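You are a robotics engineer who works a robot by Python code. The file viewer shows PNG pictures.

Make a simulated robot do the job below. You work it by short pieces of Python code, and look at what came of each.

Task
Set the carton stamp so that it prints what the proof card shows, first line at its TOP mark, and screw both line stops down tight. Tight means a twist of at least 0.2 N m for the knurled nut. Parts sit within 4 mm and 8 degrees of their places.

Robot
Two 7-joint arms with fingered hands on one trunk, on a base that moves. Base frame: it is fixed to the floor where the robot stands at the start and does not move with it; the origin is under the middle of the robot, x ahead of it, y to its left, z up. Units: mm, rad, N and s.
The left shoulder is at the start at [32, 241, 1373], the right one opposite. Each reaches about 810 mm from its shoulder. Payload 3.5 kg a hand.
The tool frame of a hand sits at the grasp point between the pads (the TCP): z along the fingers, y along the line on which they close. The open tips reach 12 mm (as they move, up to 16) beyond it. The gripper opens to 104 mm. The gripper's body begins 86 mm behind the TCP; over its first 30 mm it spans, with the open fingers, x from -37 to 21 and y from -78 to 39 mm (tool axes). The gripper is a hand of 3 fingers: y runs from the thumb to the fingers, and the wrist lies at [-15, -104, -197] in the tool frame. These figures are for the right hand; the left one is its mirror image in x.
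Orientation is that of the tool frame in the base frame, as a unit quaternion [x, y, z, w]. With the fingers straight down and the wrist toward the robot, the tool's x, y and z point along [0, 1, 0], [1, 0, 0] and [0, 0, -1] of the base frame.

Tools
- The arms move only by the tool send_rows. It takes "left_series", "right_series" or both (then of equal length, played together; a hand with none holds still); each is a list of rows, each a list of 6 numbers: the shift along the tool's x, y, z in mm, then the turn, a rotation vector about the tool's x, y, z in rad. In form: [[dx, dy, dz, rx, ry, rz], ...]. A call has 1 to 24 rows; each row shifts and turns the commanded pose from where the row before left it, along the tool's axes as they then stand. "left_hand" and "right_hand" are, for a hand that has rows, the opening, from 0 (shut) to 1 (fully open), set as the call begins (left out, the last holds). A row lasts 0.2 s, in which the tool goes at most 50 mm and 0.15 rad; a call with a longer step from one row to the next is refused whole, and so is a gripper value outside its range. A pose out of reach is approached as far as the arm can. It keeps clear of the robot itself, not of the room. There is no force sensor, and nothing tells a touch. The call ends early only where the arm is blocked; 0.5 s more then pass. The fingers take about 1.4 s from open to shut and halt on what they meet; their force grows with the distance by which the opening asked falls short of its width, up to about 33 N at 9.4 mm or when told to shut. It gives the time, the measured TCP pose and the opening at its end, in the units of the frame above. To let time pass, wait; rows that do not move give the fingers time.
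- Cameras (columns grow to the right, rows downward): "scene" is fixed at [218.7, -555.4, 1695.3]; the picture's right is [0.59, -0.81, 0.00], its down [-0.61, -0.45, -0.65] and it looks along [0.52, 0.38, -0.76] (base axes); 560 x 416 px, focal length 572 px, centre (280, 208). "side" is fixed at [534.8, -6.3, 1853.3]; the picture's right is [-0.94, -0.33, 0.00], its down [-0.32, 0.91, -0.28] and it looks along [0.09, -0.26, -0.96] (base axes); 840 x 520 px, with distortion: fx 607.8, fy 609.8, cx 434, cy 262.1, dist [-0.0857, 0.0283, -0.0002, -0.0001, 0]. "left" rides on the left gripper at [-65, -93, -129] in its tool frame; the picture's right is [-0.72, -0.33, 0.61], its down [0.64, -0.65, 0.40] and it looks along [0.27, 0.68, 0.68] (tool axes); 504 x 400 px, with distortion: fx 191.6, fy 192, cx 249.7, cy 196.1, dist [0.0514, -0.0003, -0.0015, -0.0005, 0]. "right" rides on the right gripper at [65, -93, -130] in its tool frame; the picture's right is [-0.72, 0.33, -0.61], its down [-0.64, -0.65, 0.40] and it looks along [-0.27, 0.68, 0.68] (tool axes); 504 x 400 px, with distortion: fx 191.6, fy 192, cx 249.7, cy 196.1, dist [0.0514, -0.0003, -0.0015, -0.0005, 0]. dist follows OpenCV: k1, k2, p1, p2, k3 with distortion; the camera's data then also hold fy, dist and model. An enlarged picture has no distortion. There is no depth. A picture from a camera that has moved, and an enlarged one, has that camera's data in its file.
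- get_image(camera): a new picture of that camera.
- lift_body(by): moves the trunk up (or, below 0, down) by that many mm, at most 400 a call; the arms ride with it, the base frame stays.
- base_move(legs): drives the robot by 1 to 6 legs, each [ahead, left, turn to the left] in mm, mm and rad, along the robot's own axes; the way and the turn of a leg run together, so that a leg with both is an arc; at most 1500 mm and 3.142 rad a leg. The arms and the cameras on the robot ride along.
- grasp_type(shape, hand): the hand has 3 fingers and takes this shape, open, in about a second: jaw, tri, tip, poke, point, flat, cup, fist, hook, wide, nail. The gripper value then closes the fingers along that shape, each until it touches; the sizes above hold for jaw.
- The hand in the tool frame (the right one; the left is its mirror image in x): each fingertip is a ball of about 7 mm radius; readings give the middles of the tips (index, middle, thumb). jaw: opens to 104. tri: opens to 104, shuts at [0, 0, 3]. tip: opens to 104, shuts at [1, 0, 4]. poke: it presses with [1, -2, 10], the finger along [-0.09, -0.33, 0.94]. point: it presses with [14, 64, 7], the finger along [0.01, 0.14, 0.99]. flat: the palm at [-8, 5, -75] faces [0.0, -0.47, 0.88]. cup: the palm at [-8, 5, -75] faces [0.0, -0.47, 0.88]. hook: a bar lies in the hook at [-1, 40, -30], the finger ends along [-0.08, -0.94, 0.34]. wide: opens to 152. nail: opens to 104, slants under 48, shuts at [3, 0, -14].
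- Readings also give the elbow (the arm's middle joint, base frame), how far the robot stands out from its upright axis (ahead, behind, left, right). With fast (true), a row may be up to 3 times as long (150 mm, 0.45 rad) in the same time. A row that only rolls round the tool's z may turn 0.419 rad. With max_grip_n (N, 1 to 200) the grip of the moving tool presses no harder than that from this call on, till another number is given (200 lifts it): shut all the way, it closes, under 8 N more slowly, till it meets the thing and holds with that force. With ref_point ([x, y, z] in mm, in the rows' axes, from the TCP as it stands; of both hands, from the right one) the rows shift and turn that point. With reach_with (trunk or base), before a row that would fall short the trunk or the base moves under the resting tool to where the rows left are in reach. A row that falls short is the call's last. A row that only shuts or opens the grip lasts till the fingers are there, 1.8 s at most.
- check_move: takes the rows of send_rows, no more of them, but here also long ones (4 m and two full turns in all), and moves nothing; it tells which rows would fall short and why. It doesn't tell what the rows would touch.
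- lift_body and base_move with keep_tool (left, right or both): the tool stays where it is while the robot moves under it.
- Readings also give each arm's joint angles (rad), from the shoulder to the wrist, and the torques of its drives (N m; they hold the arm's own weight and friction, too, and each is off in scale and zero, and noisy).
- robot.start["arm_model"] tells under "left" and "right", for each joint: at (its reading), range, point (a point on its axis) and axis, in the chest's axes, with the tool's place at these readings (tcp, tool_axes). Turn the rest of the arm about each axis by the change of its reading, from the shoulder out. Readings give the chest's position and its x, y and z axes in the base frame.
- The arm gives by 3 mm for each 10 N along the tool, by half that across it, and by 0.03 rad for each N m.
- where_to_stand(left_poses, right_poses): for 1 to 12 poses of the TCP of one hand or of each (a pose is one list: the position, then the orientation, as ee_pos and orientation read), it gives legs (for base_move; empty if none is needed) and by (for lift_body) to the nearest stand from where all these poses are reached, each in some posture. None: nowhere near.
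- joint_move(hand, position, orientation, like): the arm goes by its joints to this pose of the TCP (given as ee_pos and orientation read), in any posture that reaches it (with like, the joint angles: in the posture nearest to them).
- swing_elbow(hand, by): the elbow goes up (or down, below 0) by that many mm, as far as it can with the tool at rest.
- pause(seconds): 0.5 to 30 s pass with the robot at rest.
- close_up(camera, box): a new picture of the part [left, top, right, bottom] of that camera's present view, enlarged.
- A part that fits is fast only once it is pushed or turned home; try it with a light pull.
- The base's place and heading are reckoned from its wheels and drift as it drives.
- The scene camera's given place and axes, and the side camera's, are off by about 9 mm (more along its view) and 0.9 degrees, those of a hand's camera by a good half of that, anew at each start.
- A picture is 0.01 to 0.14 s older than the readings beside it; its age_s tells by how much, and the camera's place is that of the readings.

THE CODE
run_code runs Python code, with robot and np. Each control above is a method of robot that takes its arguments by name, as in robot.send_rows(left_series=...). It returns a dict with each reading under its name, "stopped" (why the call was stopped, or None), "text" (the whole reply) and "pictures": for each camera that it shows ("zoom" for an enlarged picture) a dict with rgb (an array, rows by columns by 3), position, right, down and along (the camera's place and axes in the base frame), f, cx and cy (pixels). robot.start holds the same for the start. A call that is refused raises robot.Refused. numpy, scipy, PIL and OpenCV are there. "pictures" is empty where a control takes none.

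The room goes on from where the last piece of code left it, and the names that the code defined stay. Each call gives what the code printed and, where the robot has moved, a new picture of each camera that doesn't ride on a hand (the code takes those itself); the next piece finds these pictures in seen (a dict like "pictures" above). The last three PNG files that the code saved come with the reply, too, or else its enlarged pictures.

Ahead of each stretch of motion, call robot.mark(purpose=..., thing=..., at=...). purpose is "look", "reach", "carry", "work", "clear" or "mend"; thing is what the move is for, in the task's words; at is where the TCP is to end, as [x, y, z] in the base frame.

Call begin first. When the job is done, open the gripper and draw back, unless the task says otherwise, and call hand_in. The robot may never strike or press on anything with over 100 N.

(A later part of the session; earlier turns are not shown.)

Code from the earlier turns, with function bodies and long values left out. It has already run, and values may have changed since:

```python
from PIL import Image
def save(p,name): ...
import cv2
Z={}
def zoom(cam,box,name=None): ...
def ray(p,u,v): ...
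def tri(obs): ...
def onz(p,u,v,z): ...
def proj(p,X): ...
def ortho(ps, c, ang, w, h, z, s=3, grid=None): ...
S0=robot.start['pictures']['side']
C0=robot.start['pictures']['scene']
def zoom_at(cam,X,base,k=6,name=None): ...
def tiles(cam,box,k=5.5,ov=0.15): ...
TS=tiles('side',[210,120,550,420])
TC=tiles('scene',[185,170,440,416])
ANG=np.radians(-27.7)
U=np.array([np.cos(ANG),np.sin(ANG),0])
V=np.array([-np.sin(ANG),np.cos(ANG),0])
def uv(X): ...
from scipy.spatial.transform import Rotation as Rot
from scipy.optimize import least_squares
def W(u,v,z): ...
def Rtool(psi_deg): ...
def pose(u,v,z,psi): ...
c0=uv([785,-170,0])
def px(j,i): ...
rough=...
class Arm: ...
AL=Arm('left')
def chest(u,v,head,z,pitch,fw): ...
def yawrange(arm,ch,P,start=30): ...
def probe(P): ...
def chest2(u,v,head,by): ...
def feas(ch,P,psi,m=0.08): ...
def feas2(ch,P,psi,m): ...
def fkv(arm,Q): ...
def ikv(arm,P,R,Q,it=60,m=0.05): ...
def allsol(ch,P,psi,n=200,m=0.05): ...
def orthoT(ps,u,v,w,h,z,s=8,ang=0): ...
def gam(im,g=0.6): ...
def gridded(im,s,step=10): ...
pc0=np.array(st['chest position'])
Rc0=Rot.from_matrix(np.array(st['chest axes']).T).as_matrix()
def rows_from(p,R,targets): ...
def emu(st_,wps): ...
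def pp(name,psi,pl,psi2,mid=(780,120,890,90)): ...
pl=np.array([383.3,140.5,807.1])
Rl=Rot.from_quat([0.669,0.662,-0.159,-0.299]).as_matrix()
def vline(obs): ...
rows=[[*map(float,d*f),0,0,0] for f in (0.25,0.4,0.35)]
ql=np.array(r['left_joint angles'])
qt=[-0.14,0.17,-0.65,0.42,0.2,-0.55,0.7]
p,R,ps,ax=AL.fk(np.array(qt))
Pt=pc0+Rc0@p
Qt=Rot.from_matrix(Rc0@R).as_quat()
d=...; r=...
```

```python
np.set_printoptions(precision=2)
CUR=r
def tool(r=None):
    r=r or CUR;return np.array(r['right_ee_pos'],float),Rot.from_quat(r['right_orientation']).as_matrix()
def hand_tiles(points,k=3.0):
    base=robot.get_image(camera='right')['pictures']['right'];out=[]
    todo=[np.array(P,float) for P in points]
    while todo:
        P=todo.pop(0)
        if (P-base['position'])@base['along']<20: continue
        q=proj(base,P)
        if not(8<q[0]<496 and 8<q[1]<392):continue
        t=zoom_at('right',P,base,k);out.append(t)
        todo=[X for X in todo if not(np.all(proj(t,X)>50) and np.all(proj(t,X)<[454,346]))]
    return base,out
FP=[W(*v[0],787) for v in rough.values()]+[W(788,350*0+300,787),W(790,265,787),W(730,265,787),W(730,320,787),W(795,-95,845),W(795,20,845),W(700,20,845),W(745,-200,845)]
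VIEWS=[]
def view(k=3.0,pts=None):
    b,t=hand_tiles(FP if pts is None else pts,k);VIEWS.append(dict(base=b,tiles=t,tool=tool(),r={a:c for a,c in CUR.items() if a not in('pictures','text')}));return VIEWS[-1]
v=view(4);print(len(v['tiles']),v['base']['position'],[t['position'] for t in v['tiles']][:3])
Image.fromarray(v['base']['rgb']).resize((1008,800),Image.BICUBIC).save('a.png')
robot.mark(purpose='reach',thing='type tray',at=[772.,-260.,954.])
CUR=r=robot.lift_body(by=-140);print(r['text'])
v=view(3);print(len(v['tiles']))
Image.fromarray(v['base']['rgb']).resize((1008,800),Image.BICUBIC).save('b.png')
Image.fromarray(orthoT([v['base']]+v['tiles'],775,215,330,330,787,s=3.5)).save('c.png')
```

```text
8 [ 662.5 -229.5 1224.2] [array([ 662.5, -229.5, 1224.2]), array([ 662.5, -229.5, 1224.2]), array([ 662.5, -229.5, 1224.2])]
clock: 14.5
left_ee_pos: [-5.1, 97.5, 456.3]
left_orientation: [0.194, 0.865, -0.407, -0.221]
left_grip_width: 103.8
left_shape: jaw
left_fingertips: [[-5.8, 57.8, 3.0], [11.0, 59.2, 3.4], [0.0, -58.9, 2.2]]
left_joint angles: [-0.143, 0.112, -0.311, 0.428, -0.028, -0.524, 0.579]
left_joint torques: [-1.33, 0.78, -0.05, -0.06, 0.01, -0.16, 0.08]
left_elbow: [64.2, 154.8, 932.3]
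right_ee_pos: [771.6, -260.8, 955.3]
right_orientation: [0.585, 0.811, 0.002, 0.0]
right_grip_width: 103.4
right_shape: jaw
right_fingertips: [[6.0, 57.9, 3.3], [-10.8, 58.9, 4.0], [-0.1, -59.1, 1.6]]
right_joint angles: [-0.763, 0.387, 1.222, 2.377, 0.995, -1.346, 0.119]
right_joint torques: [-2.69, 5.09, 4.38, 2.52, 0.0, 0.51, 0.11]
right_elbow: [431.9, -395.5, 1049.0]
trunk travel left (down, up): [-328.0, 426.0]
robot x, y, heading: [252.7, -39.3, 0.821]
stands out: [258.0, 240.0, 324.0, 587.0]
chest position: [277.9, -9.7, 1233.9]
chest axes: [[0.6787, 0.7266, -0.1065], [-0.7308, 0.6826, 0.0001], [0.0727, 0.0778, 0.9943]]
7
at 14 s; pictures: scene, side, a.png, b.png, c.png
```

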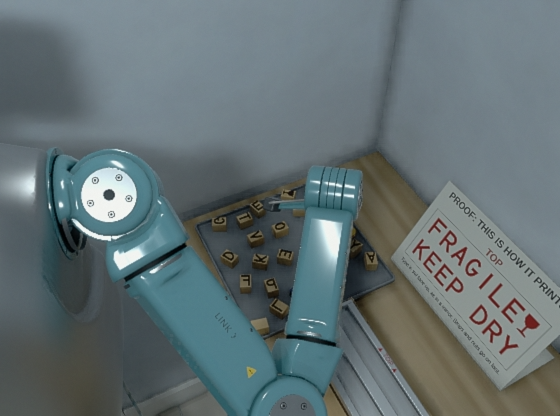

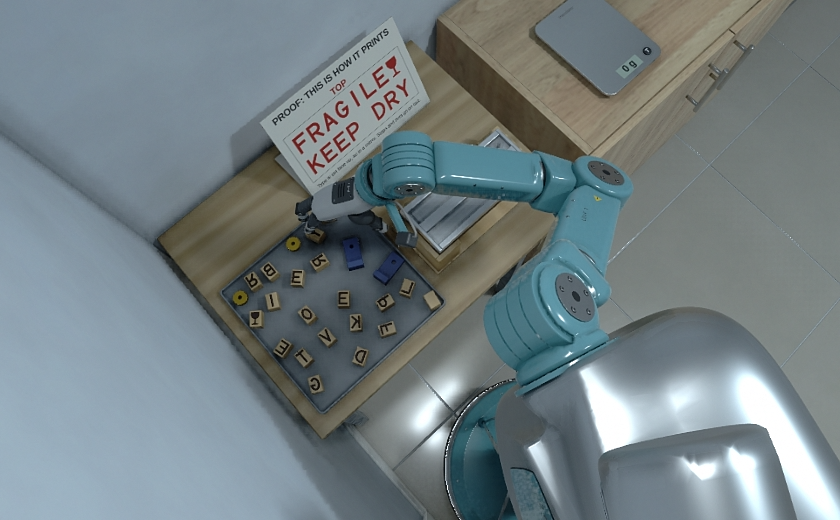

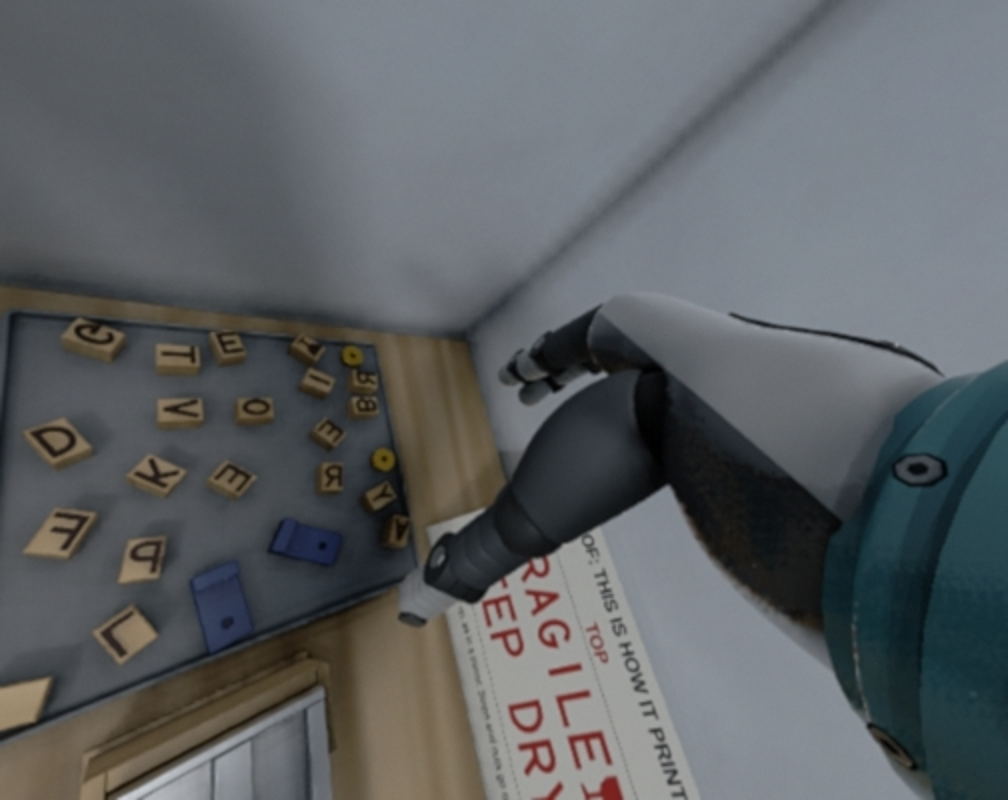

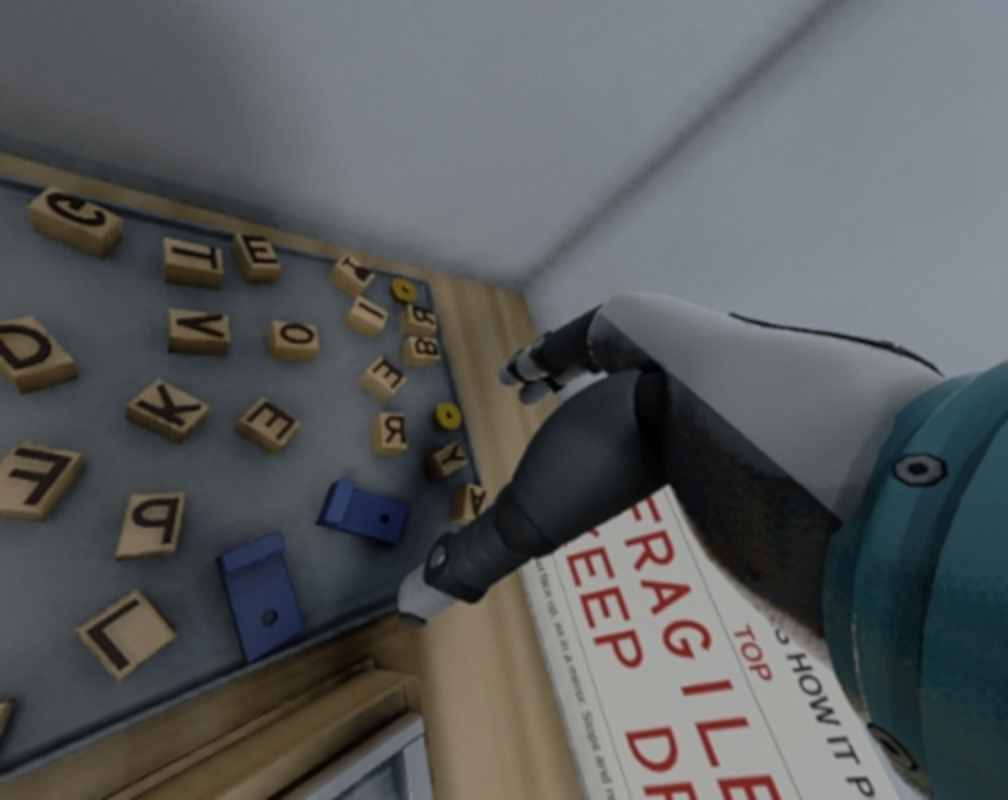

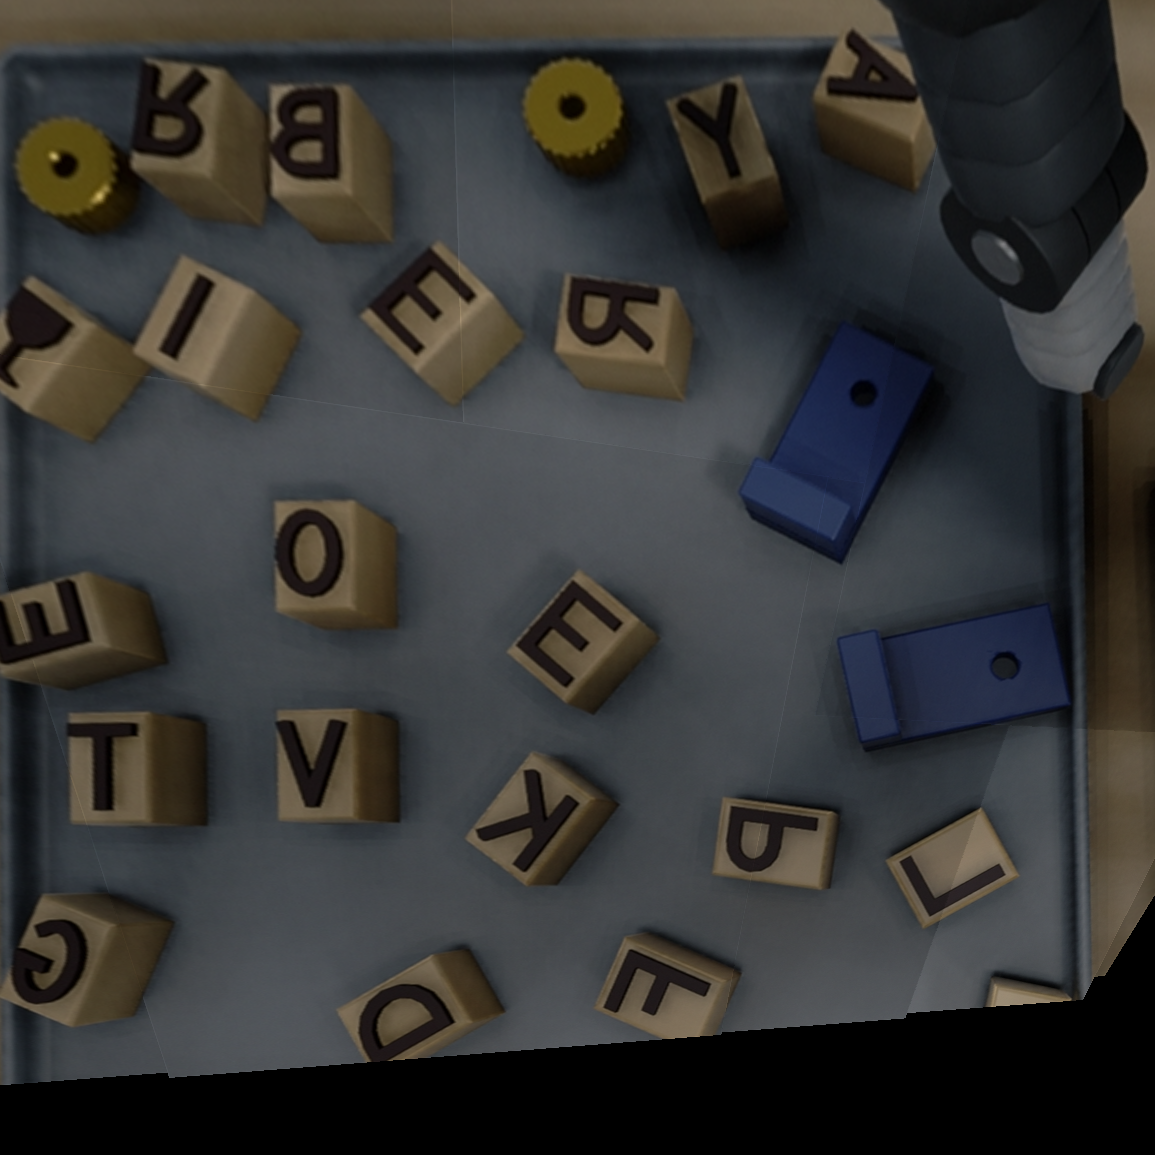

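```python
def camR(p): return Rot.from_matrix(np.stack([p['right'],p['down'],p['along']],1)).as_matrix()
CAL={'side':np.zeros(6),'scene':np.zeros(6),'hand':np.zeros(6)}
def corr(p,kind,extra=None):
    c=CAL[kind] if extra is None else CAL[kind]+extra
    R=camR(p);q=dict(p);q['position']=np.array(p['position'])+R@c[:3];R2=R@Rot.from_rotvec(c[3:]).as_matrix()
    q['right'],q['down'],q['along']=R2.T;return q
def camdir(p,X):   # normalised image coordinates of X in picture p's axes
    d=camR(p).T@(np.asarray(X)-p['position']);return d[:2]/d[2]
SRC={'side':dict(kind='side',ps=TS,ref=TS[0]),'scene':dict(kind='scene',ps=TC,ref=TC[0])}
def addsrc(name,v): SRC[name]=dict(kind='hand',ps=[v['base']]+v['tiles'],ref=v['base'])
addsrc('h0',VIEWS[0]);addsrc('h1',VIEWS[1])
man={'side':dict(O=(394,537),T=(206,728),V=(394,728),E2=(628,611),K=(590,785),P=(810,808),Rb=(676,327),E1=(502,310),I=(288,318),B=(397,153),Y=(768,156),nut2=(624,121),nut1=(148,166),stop1=(890,395),stop2=(1019,658),
 glass=(138,334),E3=(148,592),G=(157,903),D=(474,966),F=(703,938),L=(966,846),A=(917,110),Ra=(277,128)),
'scene':dict(O=(397,584),T=(210,778),V=(400,776),E2=(632,659),K=(594,830),P=(815,849),Rb=(676,362),E1=(502,352),I=(287,367),B=(396,198),Y=(765,193),nut2=(650,162),nut1=(176,220),stop1=(930,434),stop2=(1064,696)),
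'h1':dict(O=(309,552),T=(103,765),V=(312,762),E2=(570,635),K=(530,818),P=(770,838),Rb=(612,315),E1=(423,299),I=(186,317),B=(305,132),Y=(708,128),nut2=(572,105),nut1=(63,163),stop1=(864,393),stop2=(1004,665))}
OBS={};PT={}
for s,d in man.items():
    cc=(775,215) if s=='h1' else c0[:2]
    for k,(j,i) in d.items():
        X=W(cc[0]+(577.5-i)/3.5,cc[1]-(j-577.5)/3.5,787);OBS[(s,k)]=camdir(SRC[s]['ref'],X);PT.setdefault(k,X)
LET=[k for k in man['side'] if not k.startswith(('nut','stop'))]
for k,(j,i) in dict(O=(255,409),V=(181,410),P=(146,555),stop2=(227,622),nut2=(383,459),nut1=(352,356)).items():
    o,d=ray(VIEWS[0]['base'],j/2,i/2);OBS[('h0',k)]=camdir(SRC['h0']['ref'],o+d*400)
VN={}
def ba(sig=0.25,verbose=True,posesig=(0.3,0.001)):
    srcs=sorted({s for s,k in OBS});hs=[s for s in srcs if SRC[s]['kind']=='hand'];names=sorted({k for s,k in OBS})
    kinds=['side','scene','hand']
    x0=np.concatenate([CAL[k] for k in kinds]+[VN.get(s,np.zeros(6)) for s in hs]+[PT[k] for k in names]+[[np.mean([PT[k][2] for k in LET])]])
    n0=18+6*len(hs);keys=list(OBS);O=np.array([OBS[k] for k in keys]);si=np.array([srcs.index(s) for s,k in keys]);pi=np.array([names.index(k) for s,k in keys])
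    Rs=np.array([camR(SRC[s]['ref']) for s in srcs]);Ps=np.array([SRC[s]['ref']['position'] for s in srcs]);li=[names.index(k) for k in LET if k in names]
    def geo(x):
        C=np.array([x[6*kinds.index(SRC[s]['kind']):][:6]+(x[18+6*hs.index(s):][:6] if s in hs else 0) for s in srcs])
        P=Ps+np.einsum('nij,nj->ni',Rs,C[:,:3]);R=Rs@Rot.from_rotvec(C[:,3:]).as_matrix();X=x[n0:-1].reshape(-1,3)
        d=np.einsum('nji,nj->ni',R[si],X[pi]-P[si]);o=np.c_[O,np.ones(len(O))];o/=np.linalg.norm(o,axis=1)[:,None]
        return d-o*np.sum(d*o,1)[:,None],X
    def f(x):
        e,X=geo(x)
        pri=np.r_[x[:12]/np.tile([15]*3+[0.02]*3,2),x[12:18]/([4]*3+[0.007]*3),x[18:n0]/np.tile([posesig[0]]*3+[posesig[1]]*3,len(hs))]
        return np.r_[e.ravel()/sig,pri,(X[li,2]-x[-1])/0.1]
    s=least_squares(f,x0,x_scale='jac',loss='soft_l1',f_scale=2.0);x=s.x
    for i,k in enumerate(kinds):CAL[k]=x[6*i:6*i+6].copy()
    for i,h in enumerate(hs):VN[h]=x[18+6*i:24+6*i].copy()
    e,X=geo(x)
    for k,P in zip(names,X):PT[k]=P.copy()
    cov=np.linalg.pinv(s.jac.T@s.jac);sd=np.sqrt(np.diag(cov))
    if verbose:
        en=np.linalg.norm(e,axis=1)
        print({s_:(int((si==i).sum()),round(float(np.sqrt(np.mean(en[si==i]**2))),2)) for i,s_ in enumerate(srcs)},'worst',[(keys[i],round(float(en[i]),1)) for i in np.argsort(-en)[:4]])
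        for i,k in enumerate(kinds):print(k,CAL[k][:3],np.degrees(CAL[k][3:]),'sd',sd[6*i:6*i+3],np.degrees(sd[6*i+3:6*i+6]))
        print('letter z',x[-1],'sd',sd[-1],'O',uv(PT['O']),sd[n0+3*names.index('O'):][:3])
    return dict(zip(keys,np.linalg.norm(e,axis=1)))
_=ba(sig=0.8)
def cps(s): return [corr(p,SRC[s]['kind'],VN.get(s)) for p in SRC[s]['ps']]
def best(s,X,mg=16):
    ps=cps(s);b=None
    for p in ps:
        if (X-p['position'])@p['along']<30:continue
        q=proj(p,X+np.array([[mg,0,0],[-mg,0,0],[0,mg,0],[0,-mg,0]]));h,w=p['rgb'].shape[:2]
        if np.all(q>=0) and np.all(q<[w-1,h-1]) and (b is None or p['f']>b['f']):b=p
    return b
def patch(s,X,size=44,sc=6,ang=0):
    p=best(s,X)
    ps=cps(s)+([p] if p is not None else [])
    return ortho(ps,X[:2],ANG+np.radians(ang),size,size,X[2],sc)
Image.fromarray(np.concatenate([np.concatenate([gam(patch(s,PT[k],sc=3)) for k in ['glass','E3','G','A','Ra','L','nut1','stop1','O']],1) for s in SRC],0)).save('a.png')
```

```text
{'h0': (6, 0.77), 'h1': (15, 0.36), 'scene': (15, 0.29), 'side': (23, 0.35)} worst [(('h0', 'P'), 1.4), (('h0', 'O'), 1.2), (('side', 'E2'), 1.1), (('scene', 'Rb'), 0.7)]
side [0.71 4.15 7.24] [ 0.31 -0.13 -1.  ] sd [10.18 10.63  8.63] [0.57 0.57 0.4 ]
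scene [ 3.39 -8.24 29.13] [ 0.81 -0.2  -0.09] sd [8.09 8.11 8.84] [0.41 0.43 0.37]
hand [ 0.63  0.55 -1.81] [-0.06  0.38 -0.01] sd [3.86 3.85 4.  ] [0.3  0.28 0.3 ]
letter z 827.1015349165921 sd 5.0537216047641795 O [771.43 265.48 827.1 ] [4.68 4.41 5.05]
at 14 s; pictures: a.png
```

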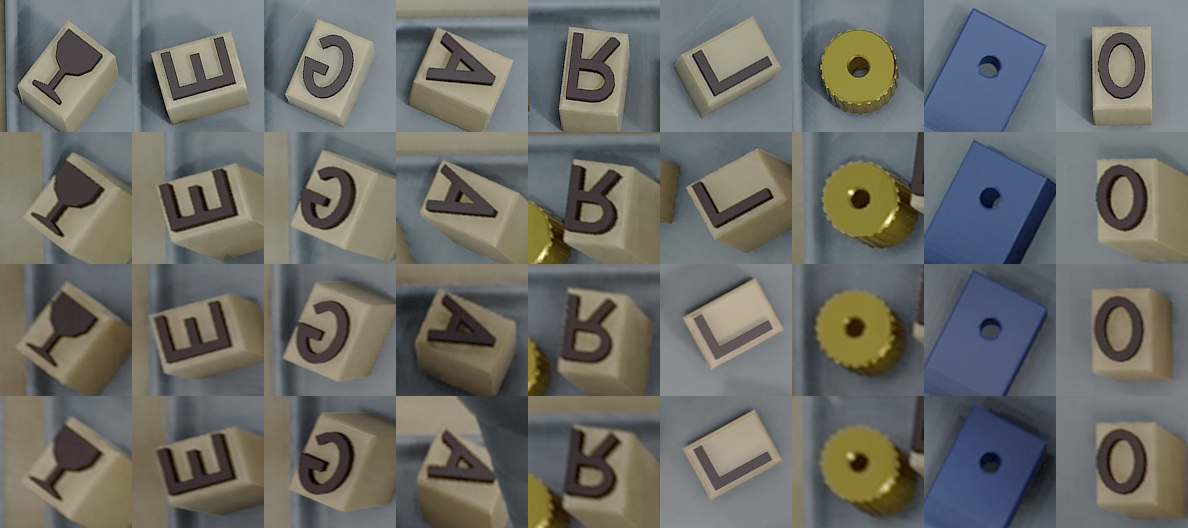

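```python
SC=6
def lum(im):
    im=im.astype(np.float32);return np.log(im[...,0]*0.6+im[...,1]*0.4+6)
TMP={}
def mktemplates():
    for k in LET+['nut1','nut2','stop1','stop2']:
        im=patch('side',PT[k],size=32,sc=SC);g=lum(im);n=g.shape[0];yy,xx=np.mgrid[:n,:n]-n/2;rr=np.hypot(xx,yy)/SC
        if k in LET:
            f=im.astype(float);hi=np.percentile(f[...,0][rr<9],90)
            m=((f[...,0]<0.55*hi)&(f[...,0]>=f[...,2]-4)&(rr<15.5)).astype(np.uint8)
            m=cv2.morphologyEx(m,cv2.MORPH_OPEN,np.ones((3,3),np.uint8))
            nl,lb,stt,_=cv2.connectedComponentsWithStats(m);sc_=[((lb==i)&(rr<9)).sum() for i in range(1,nl)];m=(lb==1+int(np.argmax(sc_))).astype(np.uint8)
            hull=cv2.convexHull(cv2.findNonZero(m));mask=np.zeros_like(m);cv2.fillConvexPoly(mask,hull,1)
            mask=cv2.dilate(m,cv2.getStructuringElement(cv2.MORPH_ELLIPSE,(17,17)))|mask
            TMP[k]=(g,mask.astype(np.float32),m)
        else: TMP[k]=(g,(rr<(14 if k.startswith('nut') else 7)).astype(np.float32),None)
        OBS[('side',k)]=camdir(SRC['side']['ref'],PT[k])*0+camdir(corr(SRC['side']['ref'],'side'),PT[k])
def match(s,k,rad=6,X=None,ang=0,tm=None):
    X=PT[k] if X is None else X
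    p=best(s,X,12)
    if p is None:return None
    im=patch(s,X,size=32+2*rad,sc=SC,ang=ang);g,mask,_=tm or TMP[k]
    c=cv2.matchTemplate(lum(im),g,cv2.TM_CCOEFF_NORMED,mask=mask);c=np.nan_to_num(c,nan=-1,posinf=-1,neginf=-1)
    i,j=np.unravel_index(c.argmax(),c.shape)
    if not(0<i<c.shape[0]-1 and 0<j<c.shape[1]-1):return None
    sub=lambda a,b,c_:0.5*(a-c_)/(a-2*b+c_)
    di=i+sub(*c[i-1:i+2,j])-rad*SC;dj=j+sub(*c[i,j-1:j+2])-rad*SC
    a=ANG+np.radians(ang);up=np.array([np.cos(a),np.sin(a),0]);rt=np.array([np.sin(a),-np.cos(a),0])
    return X-di/SC*up+dj/SC*rt,float(c[i,j]),p
def observe(s,names=None,rad=6,thr=0.8):
    out={}
    for k in names or LET:
        OBS.pop((s,k),None)
        m=match(s,k,rad)
        if m and m[1]>thr: OBS[(s,k)]=camdir(m[2],m[0])
        if m: out[k]=round(m[1],2)
    return out
mktemplates()
Image.fromarray(np.concatenate([TMP[k][2]*155+TMP[k][1].astype(np.uint8)*100 for k in LET],1).astype(np.uint8)).resize((1824,96)).save('a.png')
for s in ('scene','h0','h1'):print(s,observe(s))
for k in ('nut1','nut2','stop1','stop2'):
    for s in ('h0',): OBS.pop((s,k),None)
_=ba(sig=0.25)
for k in ('nut1','nut2','stop1','stop2'):print(k,uv(PT[k]))
```

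```text
scene {'O': 0.74, 'T': 0.77, 'V': 0.77, 'E2': 0.74, 'K': 0.82, 'P': 0.71, 'Rb': 0.76, 'E1': 0.75, 'I': 0.71, 'B': 0.77, 'Y': 0.71, 'glass': 0.79, 'E3': 0.81, 'G': 0.74, 'D': 0.77, 'F': 0.68, 'L': 0.84, 'A': 0.74, 'Ra': 0.75}
h0 {'O': 0.81, 'T': 0.78, 'V': 0.9, 'E2': 0.79, 'K': 0.9, 'P': 0.81, 'Rb': 0.82, 'E1': 0.74, 'I': 0.81, 'B': 0.8, 'Y': 0.8, 'glass': 0.83, 'E3': 0.84, 'G': 0.79, 'D': 0.83, 'F': 0.87, 'L': 0.87, 'A': 0.81, 'Ra': 0.78}
h1 {'O': 0.78, 'T': 0.71, 'V': 0.82, 'E2': 0.78, 'K': 0.89, 'P': 0.81, 'Rb': 0.82, 'E1': 0.69, 'I': 0.77, 'B': 0.79, 'Y': 0.81, 'glass': 0.8, 'E3': 0.8, 'G': 0.71, 'F': 0.87, 'L': 0.86, 'A': 0.82, 'Ra': 0.76}
{'h0': (14, 0.07), 'h1': (13, 0.11), 'scene': (7, 0.11), 'side': (23, 0.09)} worst [(('side', 'V'), 0.2), (('h1', 'L'), 0.2), (('h1', 'stop2'), 0.2), (('scene', 'L'), 0.2)]
side [ 0.15  5.51 -7.37] [ 0.42 -0.03 -1.01] sd [6.33 6.14 5.16] [0.29 0.31 0.37]
scene [ 7.54 -7.96 12.08] [ 0.73 -0.32 -0.03] sd [6.09 5.4  5.39] [0.22 0.32 0.33]
hand [-0.17  0.89 -0.6 ] [-0.23  0.53 -0.2 ] sd [3.79 3.81 3.8 ] [0.26 0.23 0.28]
letter z 819.8099897136934 sd 4.213850727731843 O [774.3  267.21 819.81] [4.04 4.16 4.22]
nut1 [880.48 338.72 809.78]
nut2 [896.5  205.02 809.19]
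stop1 [821.97 128.23 804.58]
stop2 [748.63  90.53 803.51]
at 14 s; pictures: a.png
```

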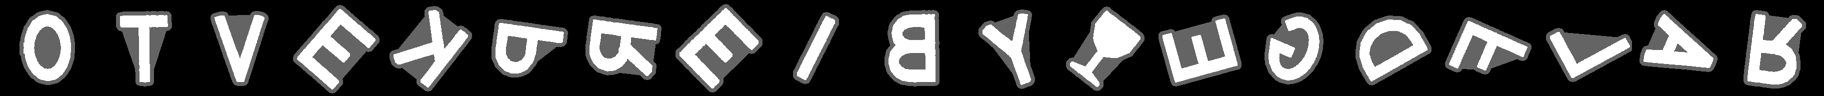

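```python
def lum(im):
    f=cv2.GaussianBlur(im[...,0].astype(np.float32),(0,0),1.0);n=f.shape[0];c=f[n//2-60:n//2+60,n//2-60:n//2+60]
    hi=np.percentile(c,85);lo=np.percentile(c,12);lo=min(lo,0.42*hi)
    return cv2.GaussianBlur(np.clip((f-(lo+0.25*(hi-lo)))/(0.45*(hi-lo)),0,1).astype(np.float32),(0,0),3.0)
mktemplates()
for s in ('scene','h0','h1'):print(s,observe(s,thr=0.75))
_=ba(sig=0.2)
robot.mark(purpose='reach',thing='glass type',at=[float(x) for x in PT['glass']])
CUR=r=robot.grasp_type(shape='tip',hand='right');print(r['text'])
b=robot.get_image(camera='right')['pictures']['right'];Image.fromarray(gam(b['rgb'])).resize((1008,800),Image.BICUBIC).save('a.png')
p=zoom('side',[280,140,440,250]);Image.fromarray(gam(p['rgb'])).save('b.png')
```

```text
scene {'O': 0.92, 'T': 0.92, 'V': 0.93, 'E2': 0.9, 'K': 0.95, 'P': 0.93, 'Rb': 0.94, 'E1': 0.92, 'I': 0.87, 'B': 0.92, 'Y': 0.92, 'glass': 0.93, 'E3': 0.93, 'G': 0.91, 'D': 0.95, 'F': 0.87, 'L': 0.97, 'A': 0.94, 'Ra': 0.88}
h0 {'O': 0.97, 'T': 0.95, 'V': 0.98, 'E2': 0.97, 'K': 0.99, 'P': 0.99, 'Rb': 0.97, 'E1': 0.94, 'I': 0.97, 'B': 0.98, 'Y': 0.97, 'glass': 0.96, 'E3': 0.97, 'G': 0.96, 'D': 0.99, 'F': 0.98, 'L': 0.98, 'A': 0.95, 'Ra': 0.88}
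h1 {'O': 0.93, 'T': 0.9, 'V': 0.94, 'E2': 0.97, 'K': 0.99, 'P': 0.98, 'Rb': 0.95, 'E1': 0.89, 'I': 0.91, 'B': 0.94, 'Y': 0.97, 'glass': 0.92, 'E3': 0.91, 'G': 0.9, 'F': 0.98, 'L': 0.99, 'A': 0.93, 'Ra': 0.87}
{'h0': (19, 0.08), 'h1': (22, 0.09), 'scene': (23, 0.08), 'side': (23, 0.09)} worst [(('h1', 'nut1'), 0.2), (('scene', 'E1'), 0.2), (('h1', 'E1'), 0.2), (('side', 'V'), 0.2)]
side [-1.49  8.58 -6.25] [ 0.62  0.09 -1.05] sd [5.43 5.21 4.77] [0.21 0.24 0.38]
scene [ 6.25 -7.78 13.55] [ 0.7  -0.24 -0.14] sd [5.31 4.13 4.72] [0.1  0.27 0.3 ]
hand [ 0.11  1.06 -0.77] [-0.31  0.53 -0.29] sd [3.78 3.82 3.8 ] [0.26 0.19 0.27]
letter z 819.8685996860971 sd 4.11547495148331 O [774.19 266.14 819.87] [3.97 4.08 4.12]
clock: 15.4
left_ee_pos: [-5.1, 97.1, 456.1]
left_orientation: [0.194, 0.865, -0.407, -0.221]
left_grip_width: 103.8
left_shape: jaw
left_fingertips: [[-5.8, 57.8, 3.0], [11.0, 59.2, 3.4], [0.0, -58.9, 2.2]]
left_joint angles: [-0.143, 0.112, -0.312, 0.424, -0.028, -0.522, 0.581]
left_joint torques: [-1.78, 1.11, 0.12, -0.13, 0.0, -0.27, -0.02]
left_elbow: [64.2, 154.8, 932.3]
right_ee_pos: [771.8, -260.6, 955.5]
right_orientation: [0.585, 0.811, 0.002, 0.0]
right_grip_width: 98.4
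right_shape: tip
right_fingertips: [[1.7, 57.6, 3.3], [-9.0, -3.6, -44.8], [-0.1, -59.1, 1.6]]
right_joint angles: [-0.763, 0.389, 1.222, 2.377, 0.995, -1.347, 0.12]
right_joint torques: [-3.35, 4.82, 4.59, 2.79, 0.07, 0.53, 0.07]
right_elbow: [433.6, -397.0, 1049.5]
trunk travel left (down, up): [-328.0, 426.0]
robot x, y, heading: [252.7, -39.3, 0.821]
stands out: [254.0, 240.0, 324.0, 573.0]
chest position: [277.8, -9.8, 1233.8]
chest axes: [[0.6787, 0.7266, -0.1064], [-0.7308, 0.6826, 0.0], [0.0726, 0.0778, 0.9943]]
at 15 s; pictures: scene, side, a.png, b.png
```

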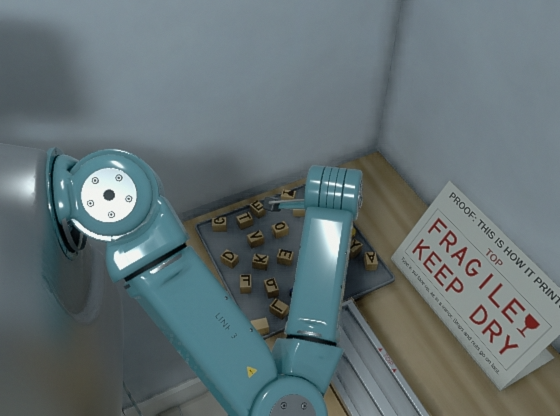

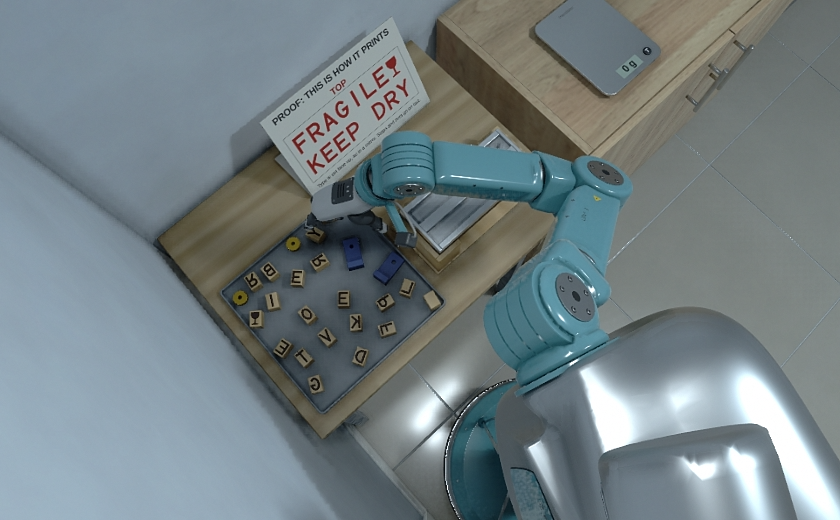

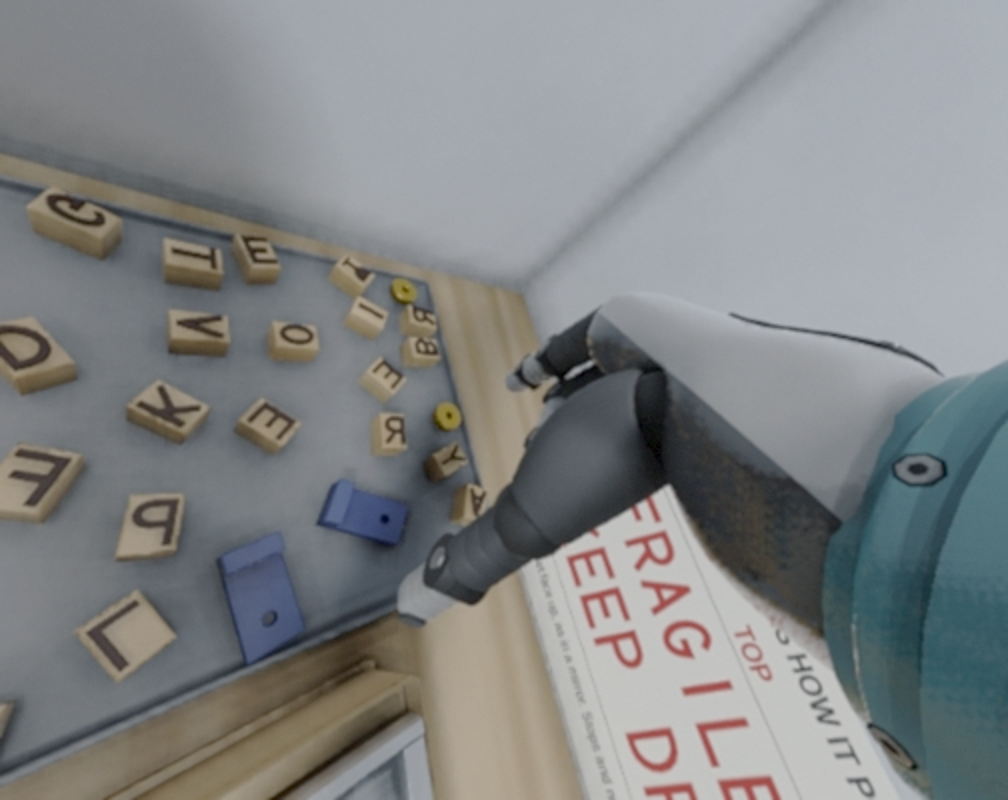

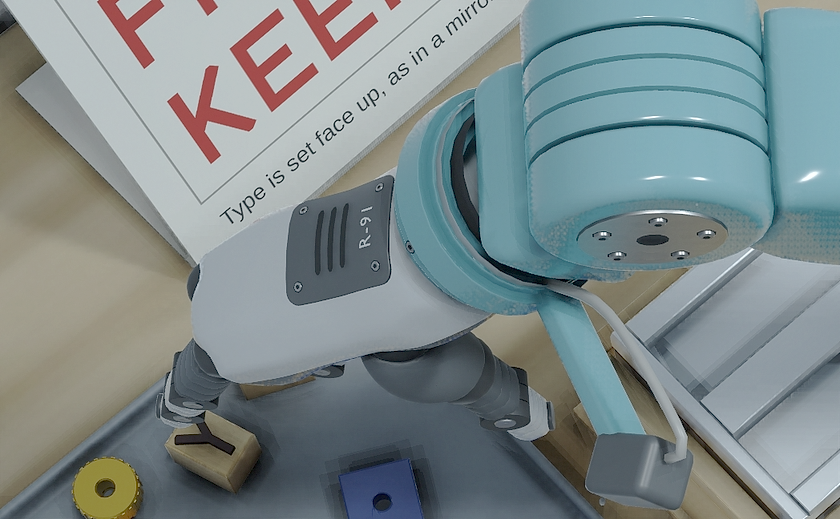

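```python
def C(p,s): return corr(p,SRC[s]['kind'],VN.get(s))
b0=C(VIEWS[0]['base'],'h0');b1=C(VIEWS[1]['base'],'h1');S0c=C(S0,'side');C0c=C(C0,'scene')
# find the dark corner line automatically
def darkline(p,pts,w=12):
    g=cv2.GaussianBlur(p['rgb'].astype(np.float32).mean(2),(0,0),1.2);out=[]
    a,b=np.array(pts,float);t=(b-a)/np.linalg.norm(b-a);n=np.array([-t[1],t[0]])
    for f in np.linspace(0,1,6):
        c=a+(b-a)*f;ss=np.arange(-w,w+.01,.25)
        pr=np.mean([cv2.remap(g,(c[0]+k*t[0]+ss*n[0]).astype(np.float32)[None],(c[1]+k*t[1]+ss*n[1]).astype(np.float32)[None],cv2.INTER_LINEAR)[0] for k in range(-4,5)],0)
        out.append(tuple(c+ss[pr.argmin()]*n))
    return out
obs=[(b0,darkline(b0,[(245,158),(400,12)],6)),(b1,darkline(b1,[(272,133),(405,10)],6)),(C(Z['s7'],'side'),darkline(Z['s7'],[(15,45),(185,163)],10)),(C0c,darkline(C0,[(403,10),(382,135)],6))]
print(vline(obs))
print('table BL',tri([(C(Z['s7'],'side'),208,175),(C0c,377,152),(b0,233,170),(b1,261,146)]))
print(uv(tri([(C(Z['s7'],'side'),208,175),(C0c,377,152),(b0,233,170),(b1,261,146)])[0]))
print('FL',uv(tri([(C(Z['s7'],'side'),410,411),(C0c,178,226)])[0]))
for k in PT:print(k,uv(PT[k]))
a=orthoT(cps('side'),830,340,110,130,800,s=5);b=orthoT(cps('scene'),830,340,110,130,800,s=5)
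Image.fromarray(gridded(gam(np.concatenate([a,b],1)),5)).save('a.png')
a=orthoT(cps('side'),735,-90,270,120,876,s=5);b=orthoT(cps('scene'),735,-90,270,120,876,s=5)
Image.fromarray(gridded(gam(np.concatenate([a,b],0),0.9),5)).save('b.png')
```

```text
(array([1087.47,  403.15,    0.  ]), array([-0.9 ,  0.76,  1.24,  0.44,  0.47,  0.67,  0.07, -0.25,  0.26,  0.39,  0.23, -0.18, -0.41, -0.27, -0.37, -0.2 , -0.32,  0.25, -0.33,  0.66,
        0.26,  0.84, -1.74, -1.74]))
table BL (array([1143.48, -155.26,  789.13]), [2.7755702923689114, 3.263820149748521, 1.745617963583121, 2.71333972731788])
[1084.6   394.08  789.13]
FL [598.11 385.16 783.35]
O [774.19 266.14 819.87]
T [720.5  318.16 819.86]
V [720.78 265.54 819.88]
E2 [754.04 200.9  819.86]
K [706.58 210.98 819.87]
P [701.72 150.14 819.86]
Rb [835.08 189.28 819.87]
E1 [838.45 237.52 819.84]
I [834.55 297.5  819.88]
B [881.31 267.48 819.86]
Y [882.63 164.57 819.86]
nut2 [896.31 203.98 809.6 ]
nut1 [880.2  337.46 809.9 ]
stop1 [821.96 127.29 804.98]
stop2 [748.78  89.68 803.65]
glass [829.26 339.03 819.89]
E3 [757.83 334.85 819.88]
G [671.31 330.78 819.88]
D [655.59 242.38 819.87]
F [664.48 178.84 819.87]
L [691.84 105.83 819.86]
A [896.4  123.1  819.88]
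Ra [887.63 301.16 819.87]
at 15 s; pictures: a.png, b.png
```

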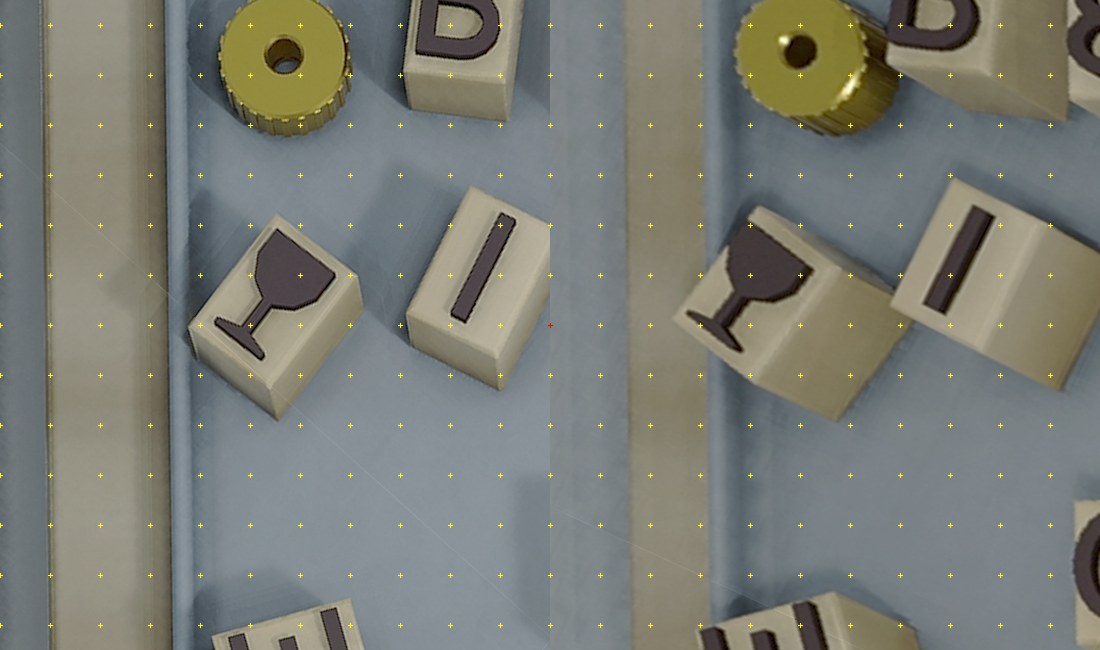

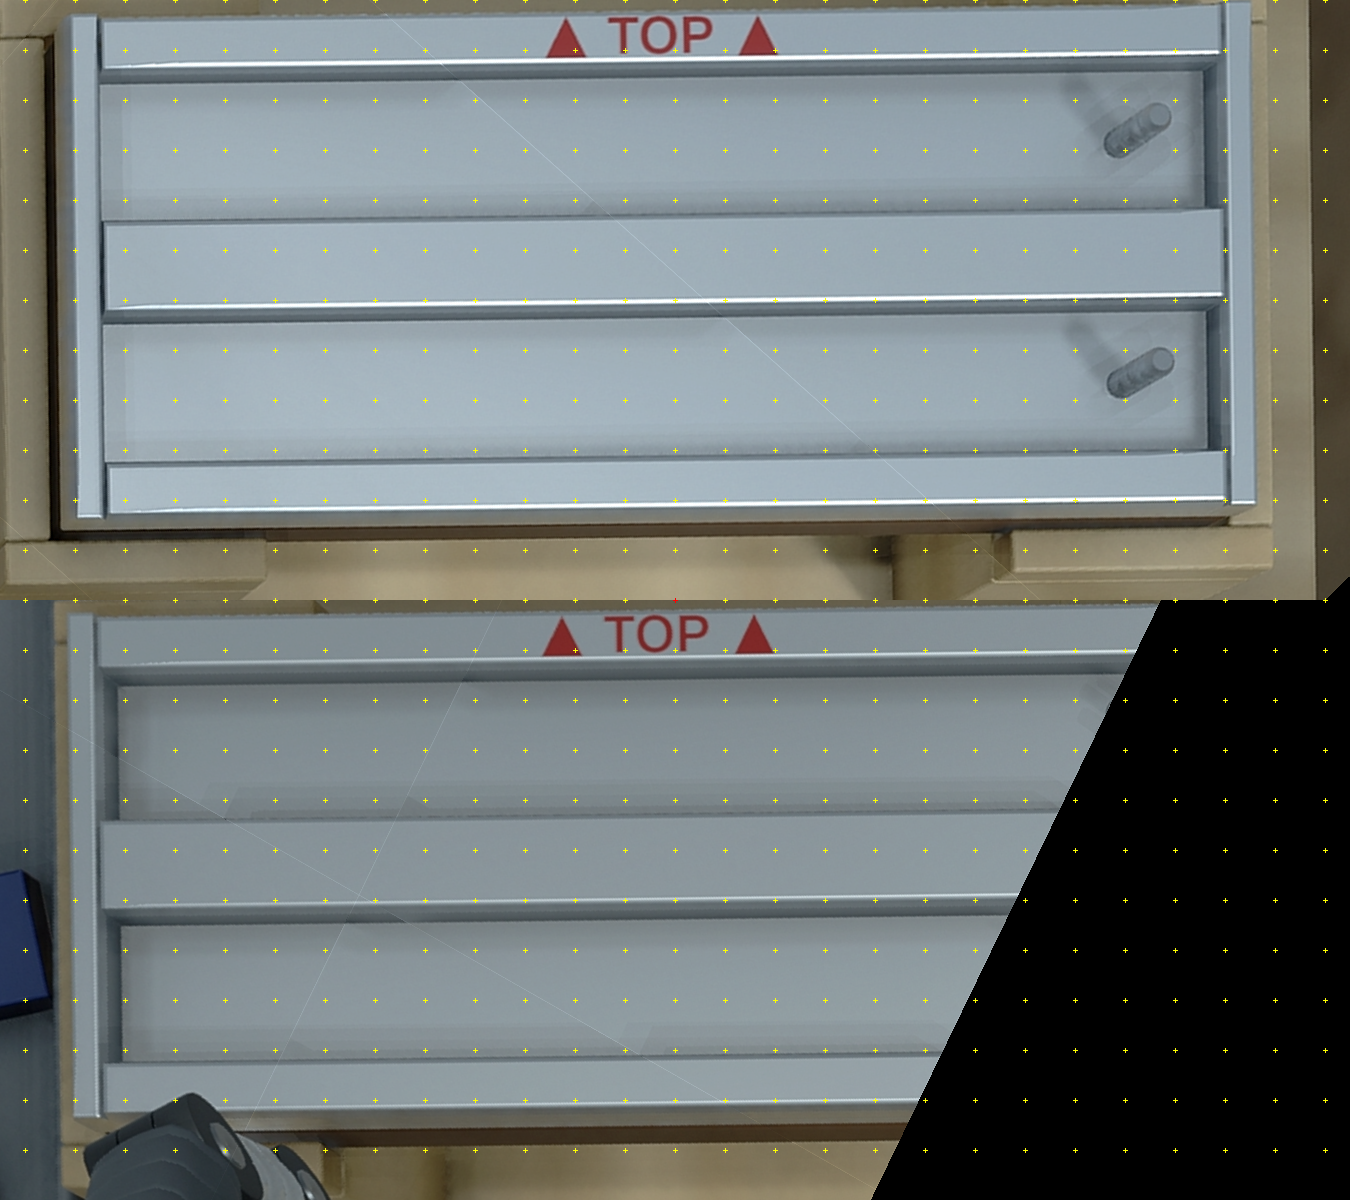

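```python
def Rof(w):  # w=(u,v,z,psi,lean_u,lean_v): lean in deg moves the wrist toward +u / +v
    w=list(w)+[0]*(6-len(w))
    return Rot.from_rotvec(np.radians(w[4])*V-np.radians(w[5])*U).as_matrix()@Rtool(w[3])
def wof(P,R,near=90):
    zt=-R[:,2];ax=np.cross([0,0,1.],zt);n=np.linalg.norm(ax);rv=ax/n*np.arcsin(n) if n>1e-9 else np.zeros(3)
    y=(Rot.from_rotvec(-rv).as_matrix()@R)[:,1];psi=np.degrees(np.arctan2(y@V,y@U));psi+=360*round((near-psi)/360)
    return np.r_[uv(P),psi,np.degrees(rv@V),-np.degrees(rv@U)]
def w6(w): return np.array(list(w)+[0]*(6-len(w)),float)
CMD=wof(*tool())
def plan(wps,vmax=42,wmax=8.0,blend=25,start=None,ease=True):
    P=[CMD.copy() if start is None else w6(start)]+[w6(w) for w in wps];dense=[P[0]]
    for i in range(1,len(P)):
        if i<len(P)-1 and blend>0:
            la=np.linalg.norm((P[i]-P[i-1])[:3]);lb=np.linalg.norm((P[i+1]-P[i])[:3])
            fa=min(0.5,blend/max(la,1e-6));fb=min(0.5,blend/max(lb,1e-6));a=P[i]+(P[i-1]-P[i])*fa;b=P[i]+(P[i+1]-P[i])*fb
            dense+=list(np.linspace(dense[-1],a,40)[1:])+[(1-t)**2*a+2*t*(1-t)*P[i]+t*t*b for t in np.linspace(0,1,30)[1:]]
        else: dense+=list(np.linspace(dense[-1],P[i],40)[1:])
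    D=np.array(dense);d=np.diff(D,axis=0)
    c=np.r_[0,np.cumsum(np.maximum(np.linalg.norm(d[:,:3],axis=1)/vmax,np.linalg.norm(d[:,3:],axis=1)/wmax)+1e-9)]
    n=1
    while True:
        wv=np.ones(n)
        if ease and n>=3: wv[0]=0.55;wv[-1]=0.35;wv[-2]=min(wv[-2],0.75)
        if wv.sum()>=c[-1]-1e-6:break
        n+=1
    s=np.cumsum(wv)/wv.sum()*c[-1]
    return np.stack([np.interp(s,c,D[:,k]) for k in range(6)],1)
def rows_of(Ws,start=None):
    s=CMD if start is None else w6(start)
    return rows_from(W(*s[:3]),Rof(s),[(W(*w[:3]),Rof(w)) for w in Ws])
LOG=[]
def meas(): return wof(*tool(),near=CMD[3])
def run(Ws,hand=None,check=True,quiet=False,**kw):
    global CMD,CUR
    Ws=np.array(Ws)
    for i in range(0,len(Ws),24):
        rows=rows_of(Ws[i:i+24])
        if check:
            t=robot.check_move(right_series=rows)['text']
            if 'every row' not in t: raise RuntimeError('check: '+t[:400])
        a=dict(kw)
        if hand is not None and i==0:a['right_hand']=float(hand)
        CUR=robot.send_rows(right_series=rows,**a);CMD=Ws[i:i+24][-1].copy()
        if CUR['stopped'] or 'short' in CUR['text']:
            print(CUR['text']);CMD=meas();raise RuntimeError('stopped')
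    m=meas();LOG.append((CMD.copy(),m,CUR['right_joint angles']))
    if not quiet:print('t%.1f'%CUR['clock'],'n',len(Ws),'at',m,'err',m-CMD,'w',CUR['right_grip_width'],CUR['right_fingertips'][0],CUR['right_fingertips'][2])
def go(*wps,hand=None,vmax=42,wmax=8.0,blend=25,**kw): run(plan(wps,vmax,wmax,blend),hand,**kw)
def mark(purpose,thing,w): robot.mark(purpose=purpose,thing=thing,at=[float(x) for x in W(*w[:3])])
def newview(k=3,pts=None,names=None,rad=6,thr=0.85):
    v=view(k,pts);s='h%d'%(len(VIEWS)-1);addsrc(s,v);o=observe(s,names,rad,thr);return s,o
print(CMD)
mark('reach','glass type',(829,339,812))
go((810,235,915,105),hand=0.42)
print(CUR['right_joint angles'],uv(CUR['right_elbow']))
s,o=newview(2.5,rad=9);print(s,o);_=ba(sig=0.15)
Image.fromarray(gam(VIEWS[-1]['base']['rgb'])).resize((1008,800),Image.BICUBIC).save('a.png')
```

```text
[804.48 128.03 955.5   46.09  -0.03  -0.23]
t17.5 n 9 at [809.4  234.63 913.5  104.96  -0.08   0.21] err [-0.6  -0.37 -1.5  -0.04 -0.08  0.21] w 39.9 [0.2, 28.8, 3.7] [0.3, -31.0, 2.7]
[-0.602, 0.846, 0.862, 1.881, 1.525, -1.278, -0.817] [ 691.81  -88.68 1082.1 ]
h2 {'O': 0.94, 'T': 0.91, 'V': 0.95, 'E2': 1.0, 'K': 0.99, 'P': 0.98, 'Rb': 0.96, 'E1': 0.69, 'I': 0.93, 'B': 0.35, 'Y': 0.89, 'glass': 0.68, 'E3': 0.86, 'G': 0.91, 'D': 0.95, 'F': 0.97, 'Ra': 0.24}
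{'h0': (19, 0.07), 'h1': (22, 0.08), 'h2': (13, 0.08), 'scene': (23, 0.08), 'side': (23, 0.09)} worst [(('h1', 'nut1'), 0.2), (('scene', 'E1'), 0.2), (('side', 'V'), 0.2), (('scene', 'A'), 0.2)]
side [-1.09  9.6  -4.93] [ 0.77  0.17 -1.02] sd [3.16 3.05 4.25] [0.14 0.18 0.38]
scene [ 7.39 -7.21 12.5 ] [ 0.63 -0.23 -0.12] sd [4.39 2.87 3.65] [0.07 0.26 0.3 ]
hand [ 0.84  3.06 -1.4 ] [-0.4   0.52 -0.34] sd [2.43 1.71 2.68] [0.25 0.17 0.27]
letter z 819.9739430885609 sd 4.0035509334900965 O [774.17 263.21 819.97] [0.67 0.8  4.  ]
at 18 s; pictures: scene, side, a.png
```

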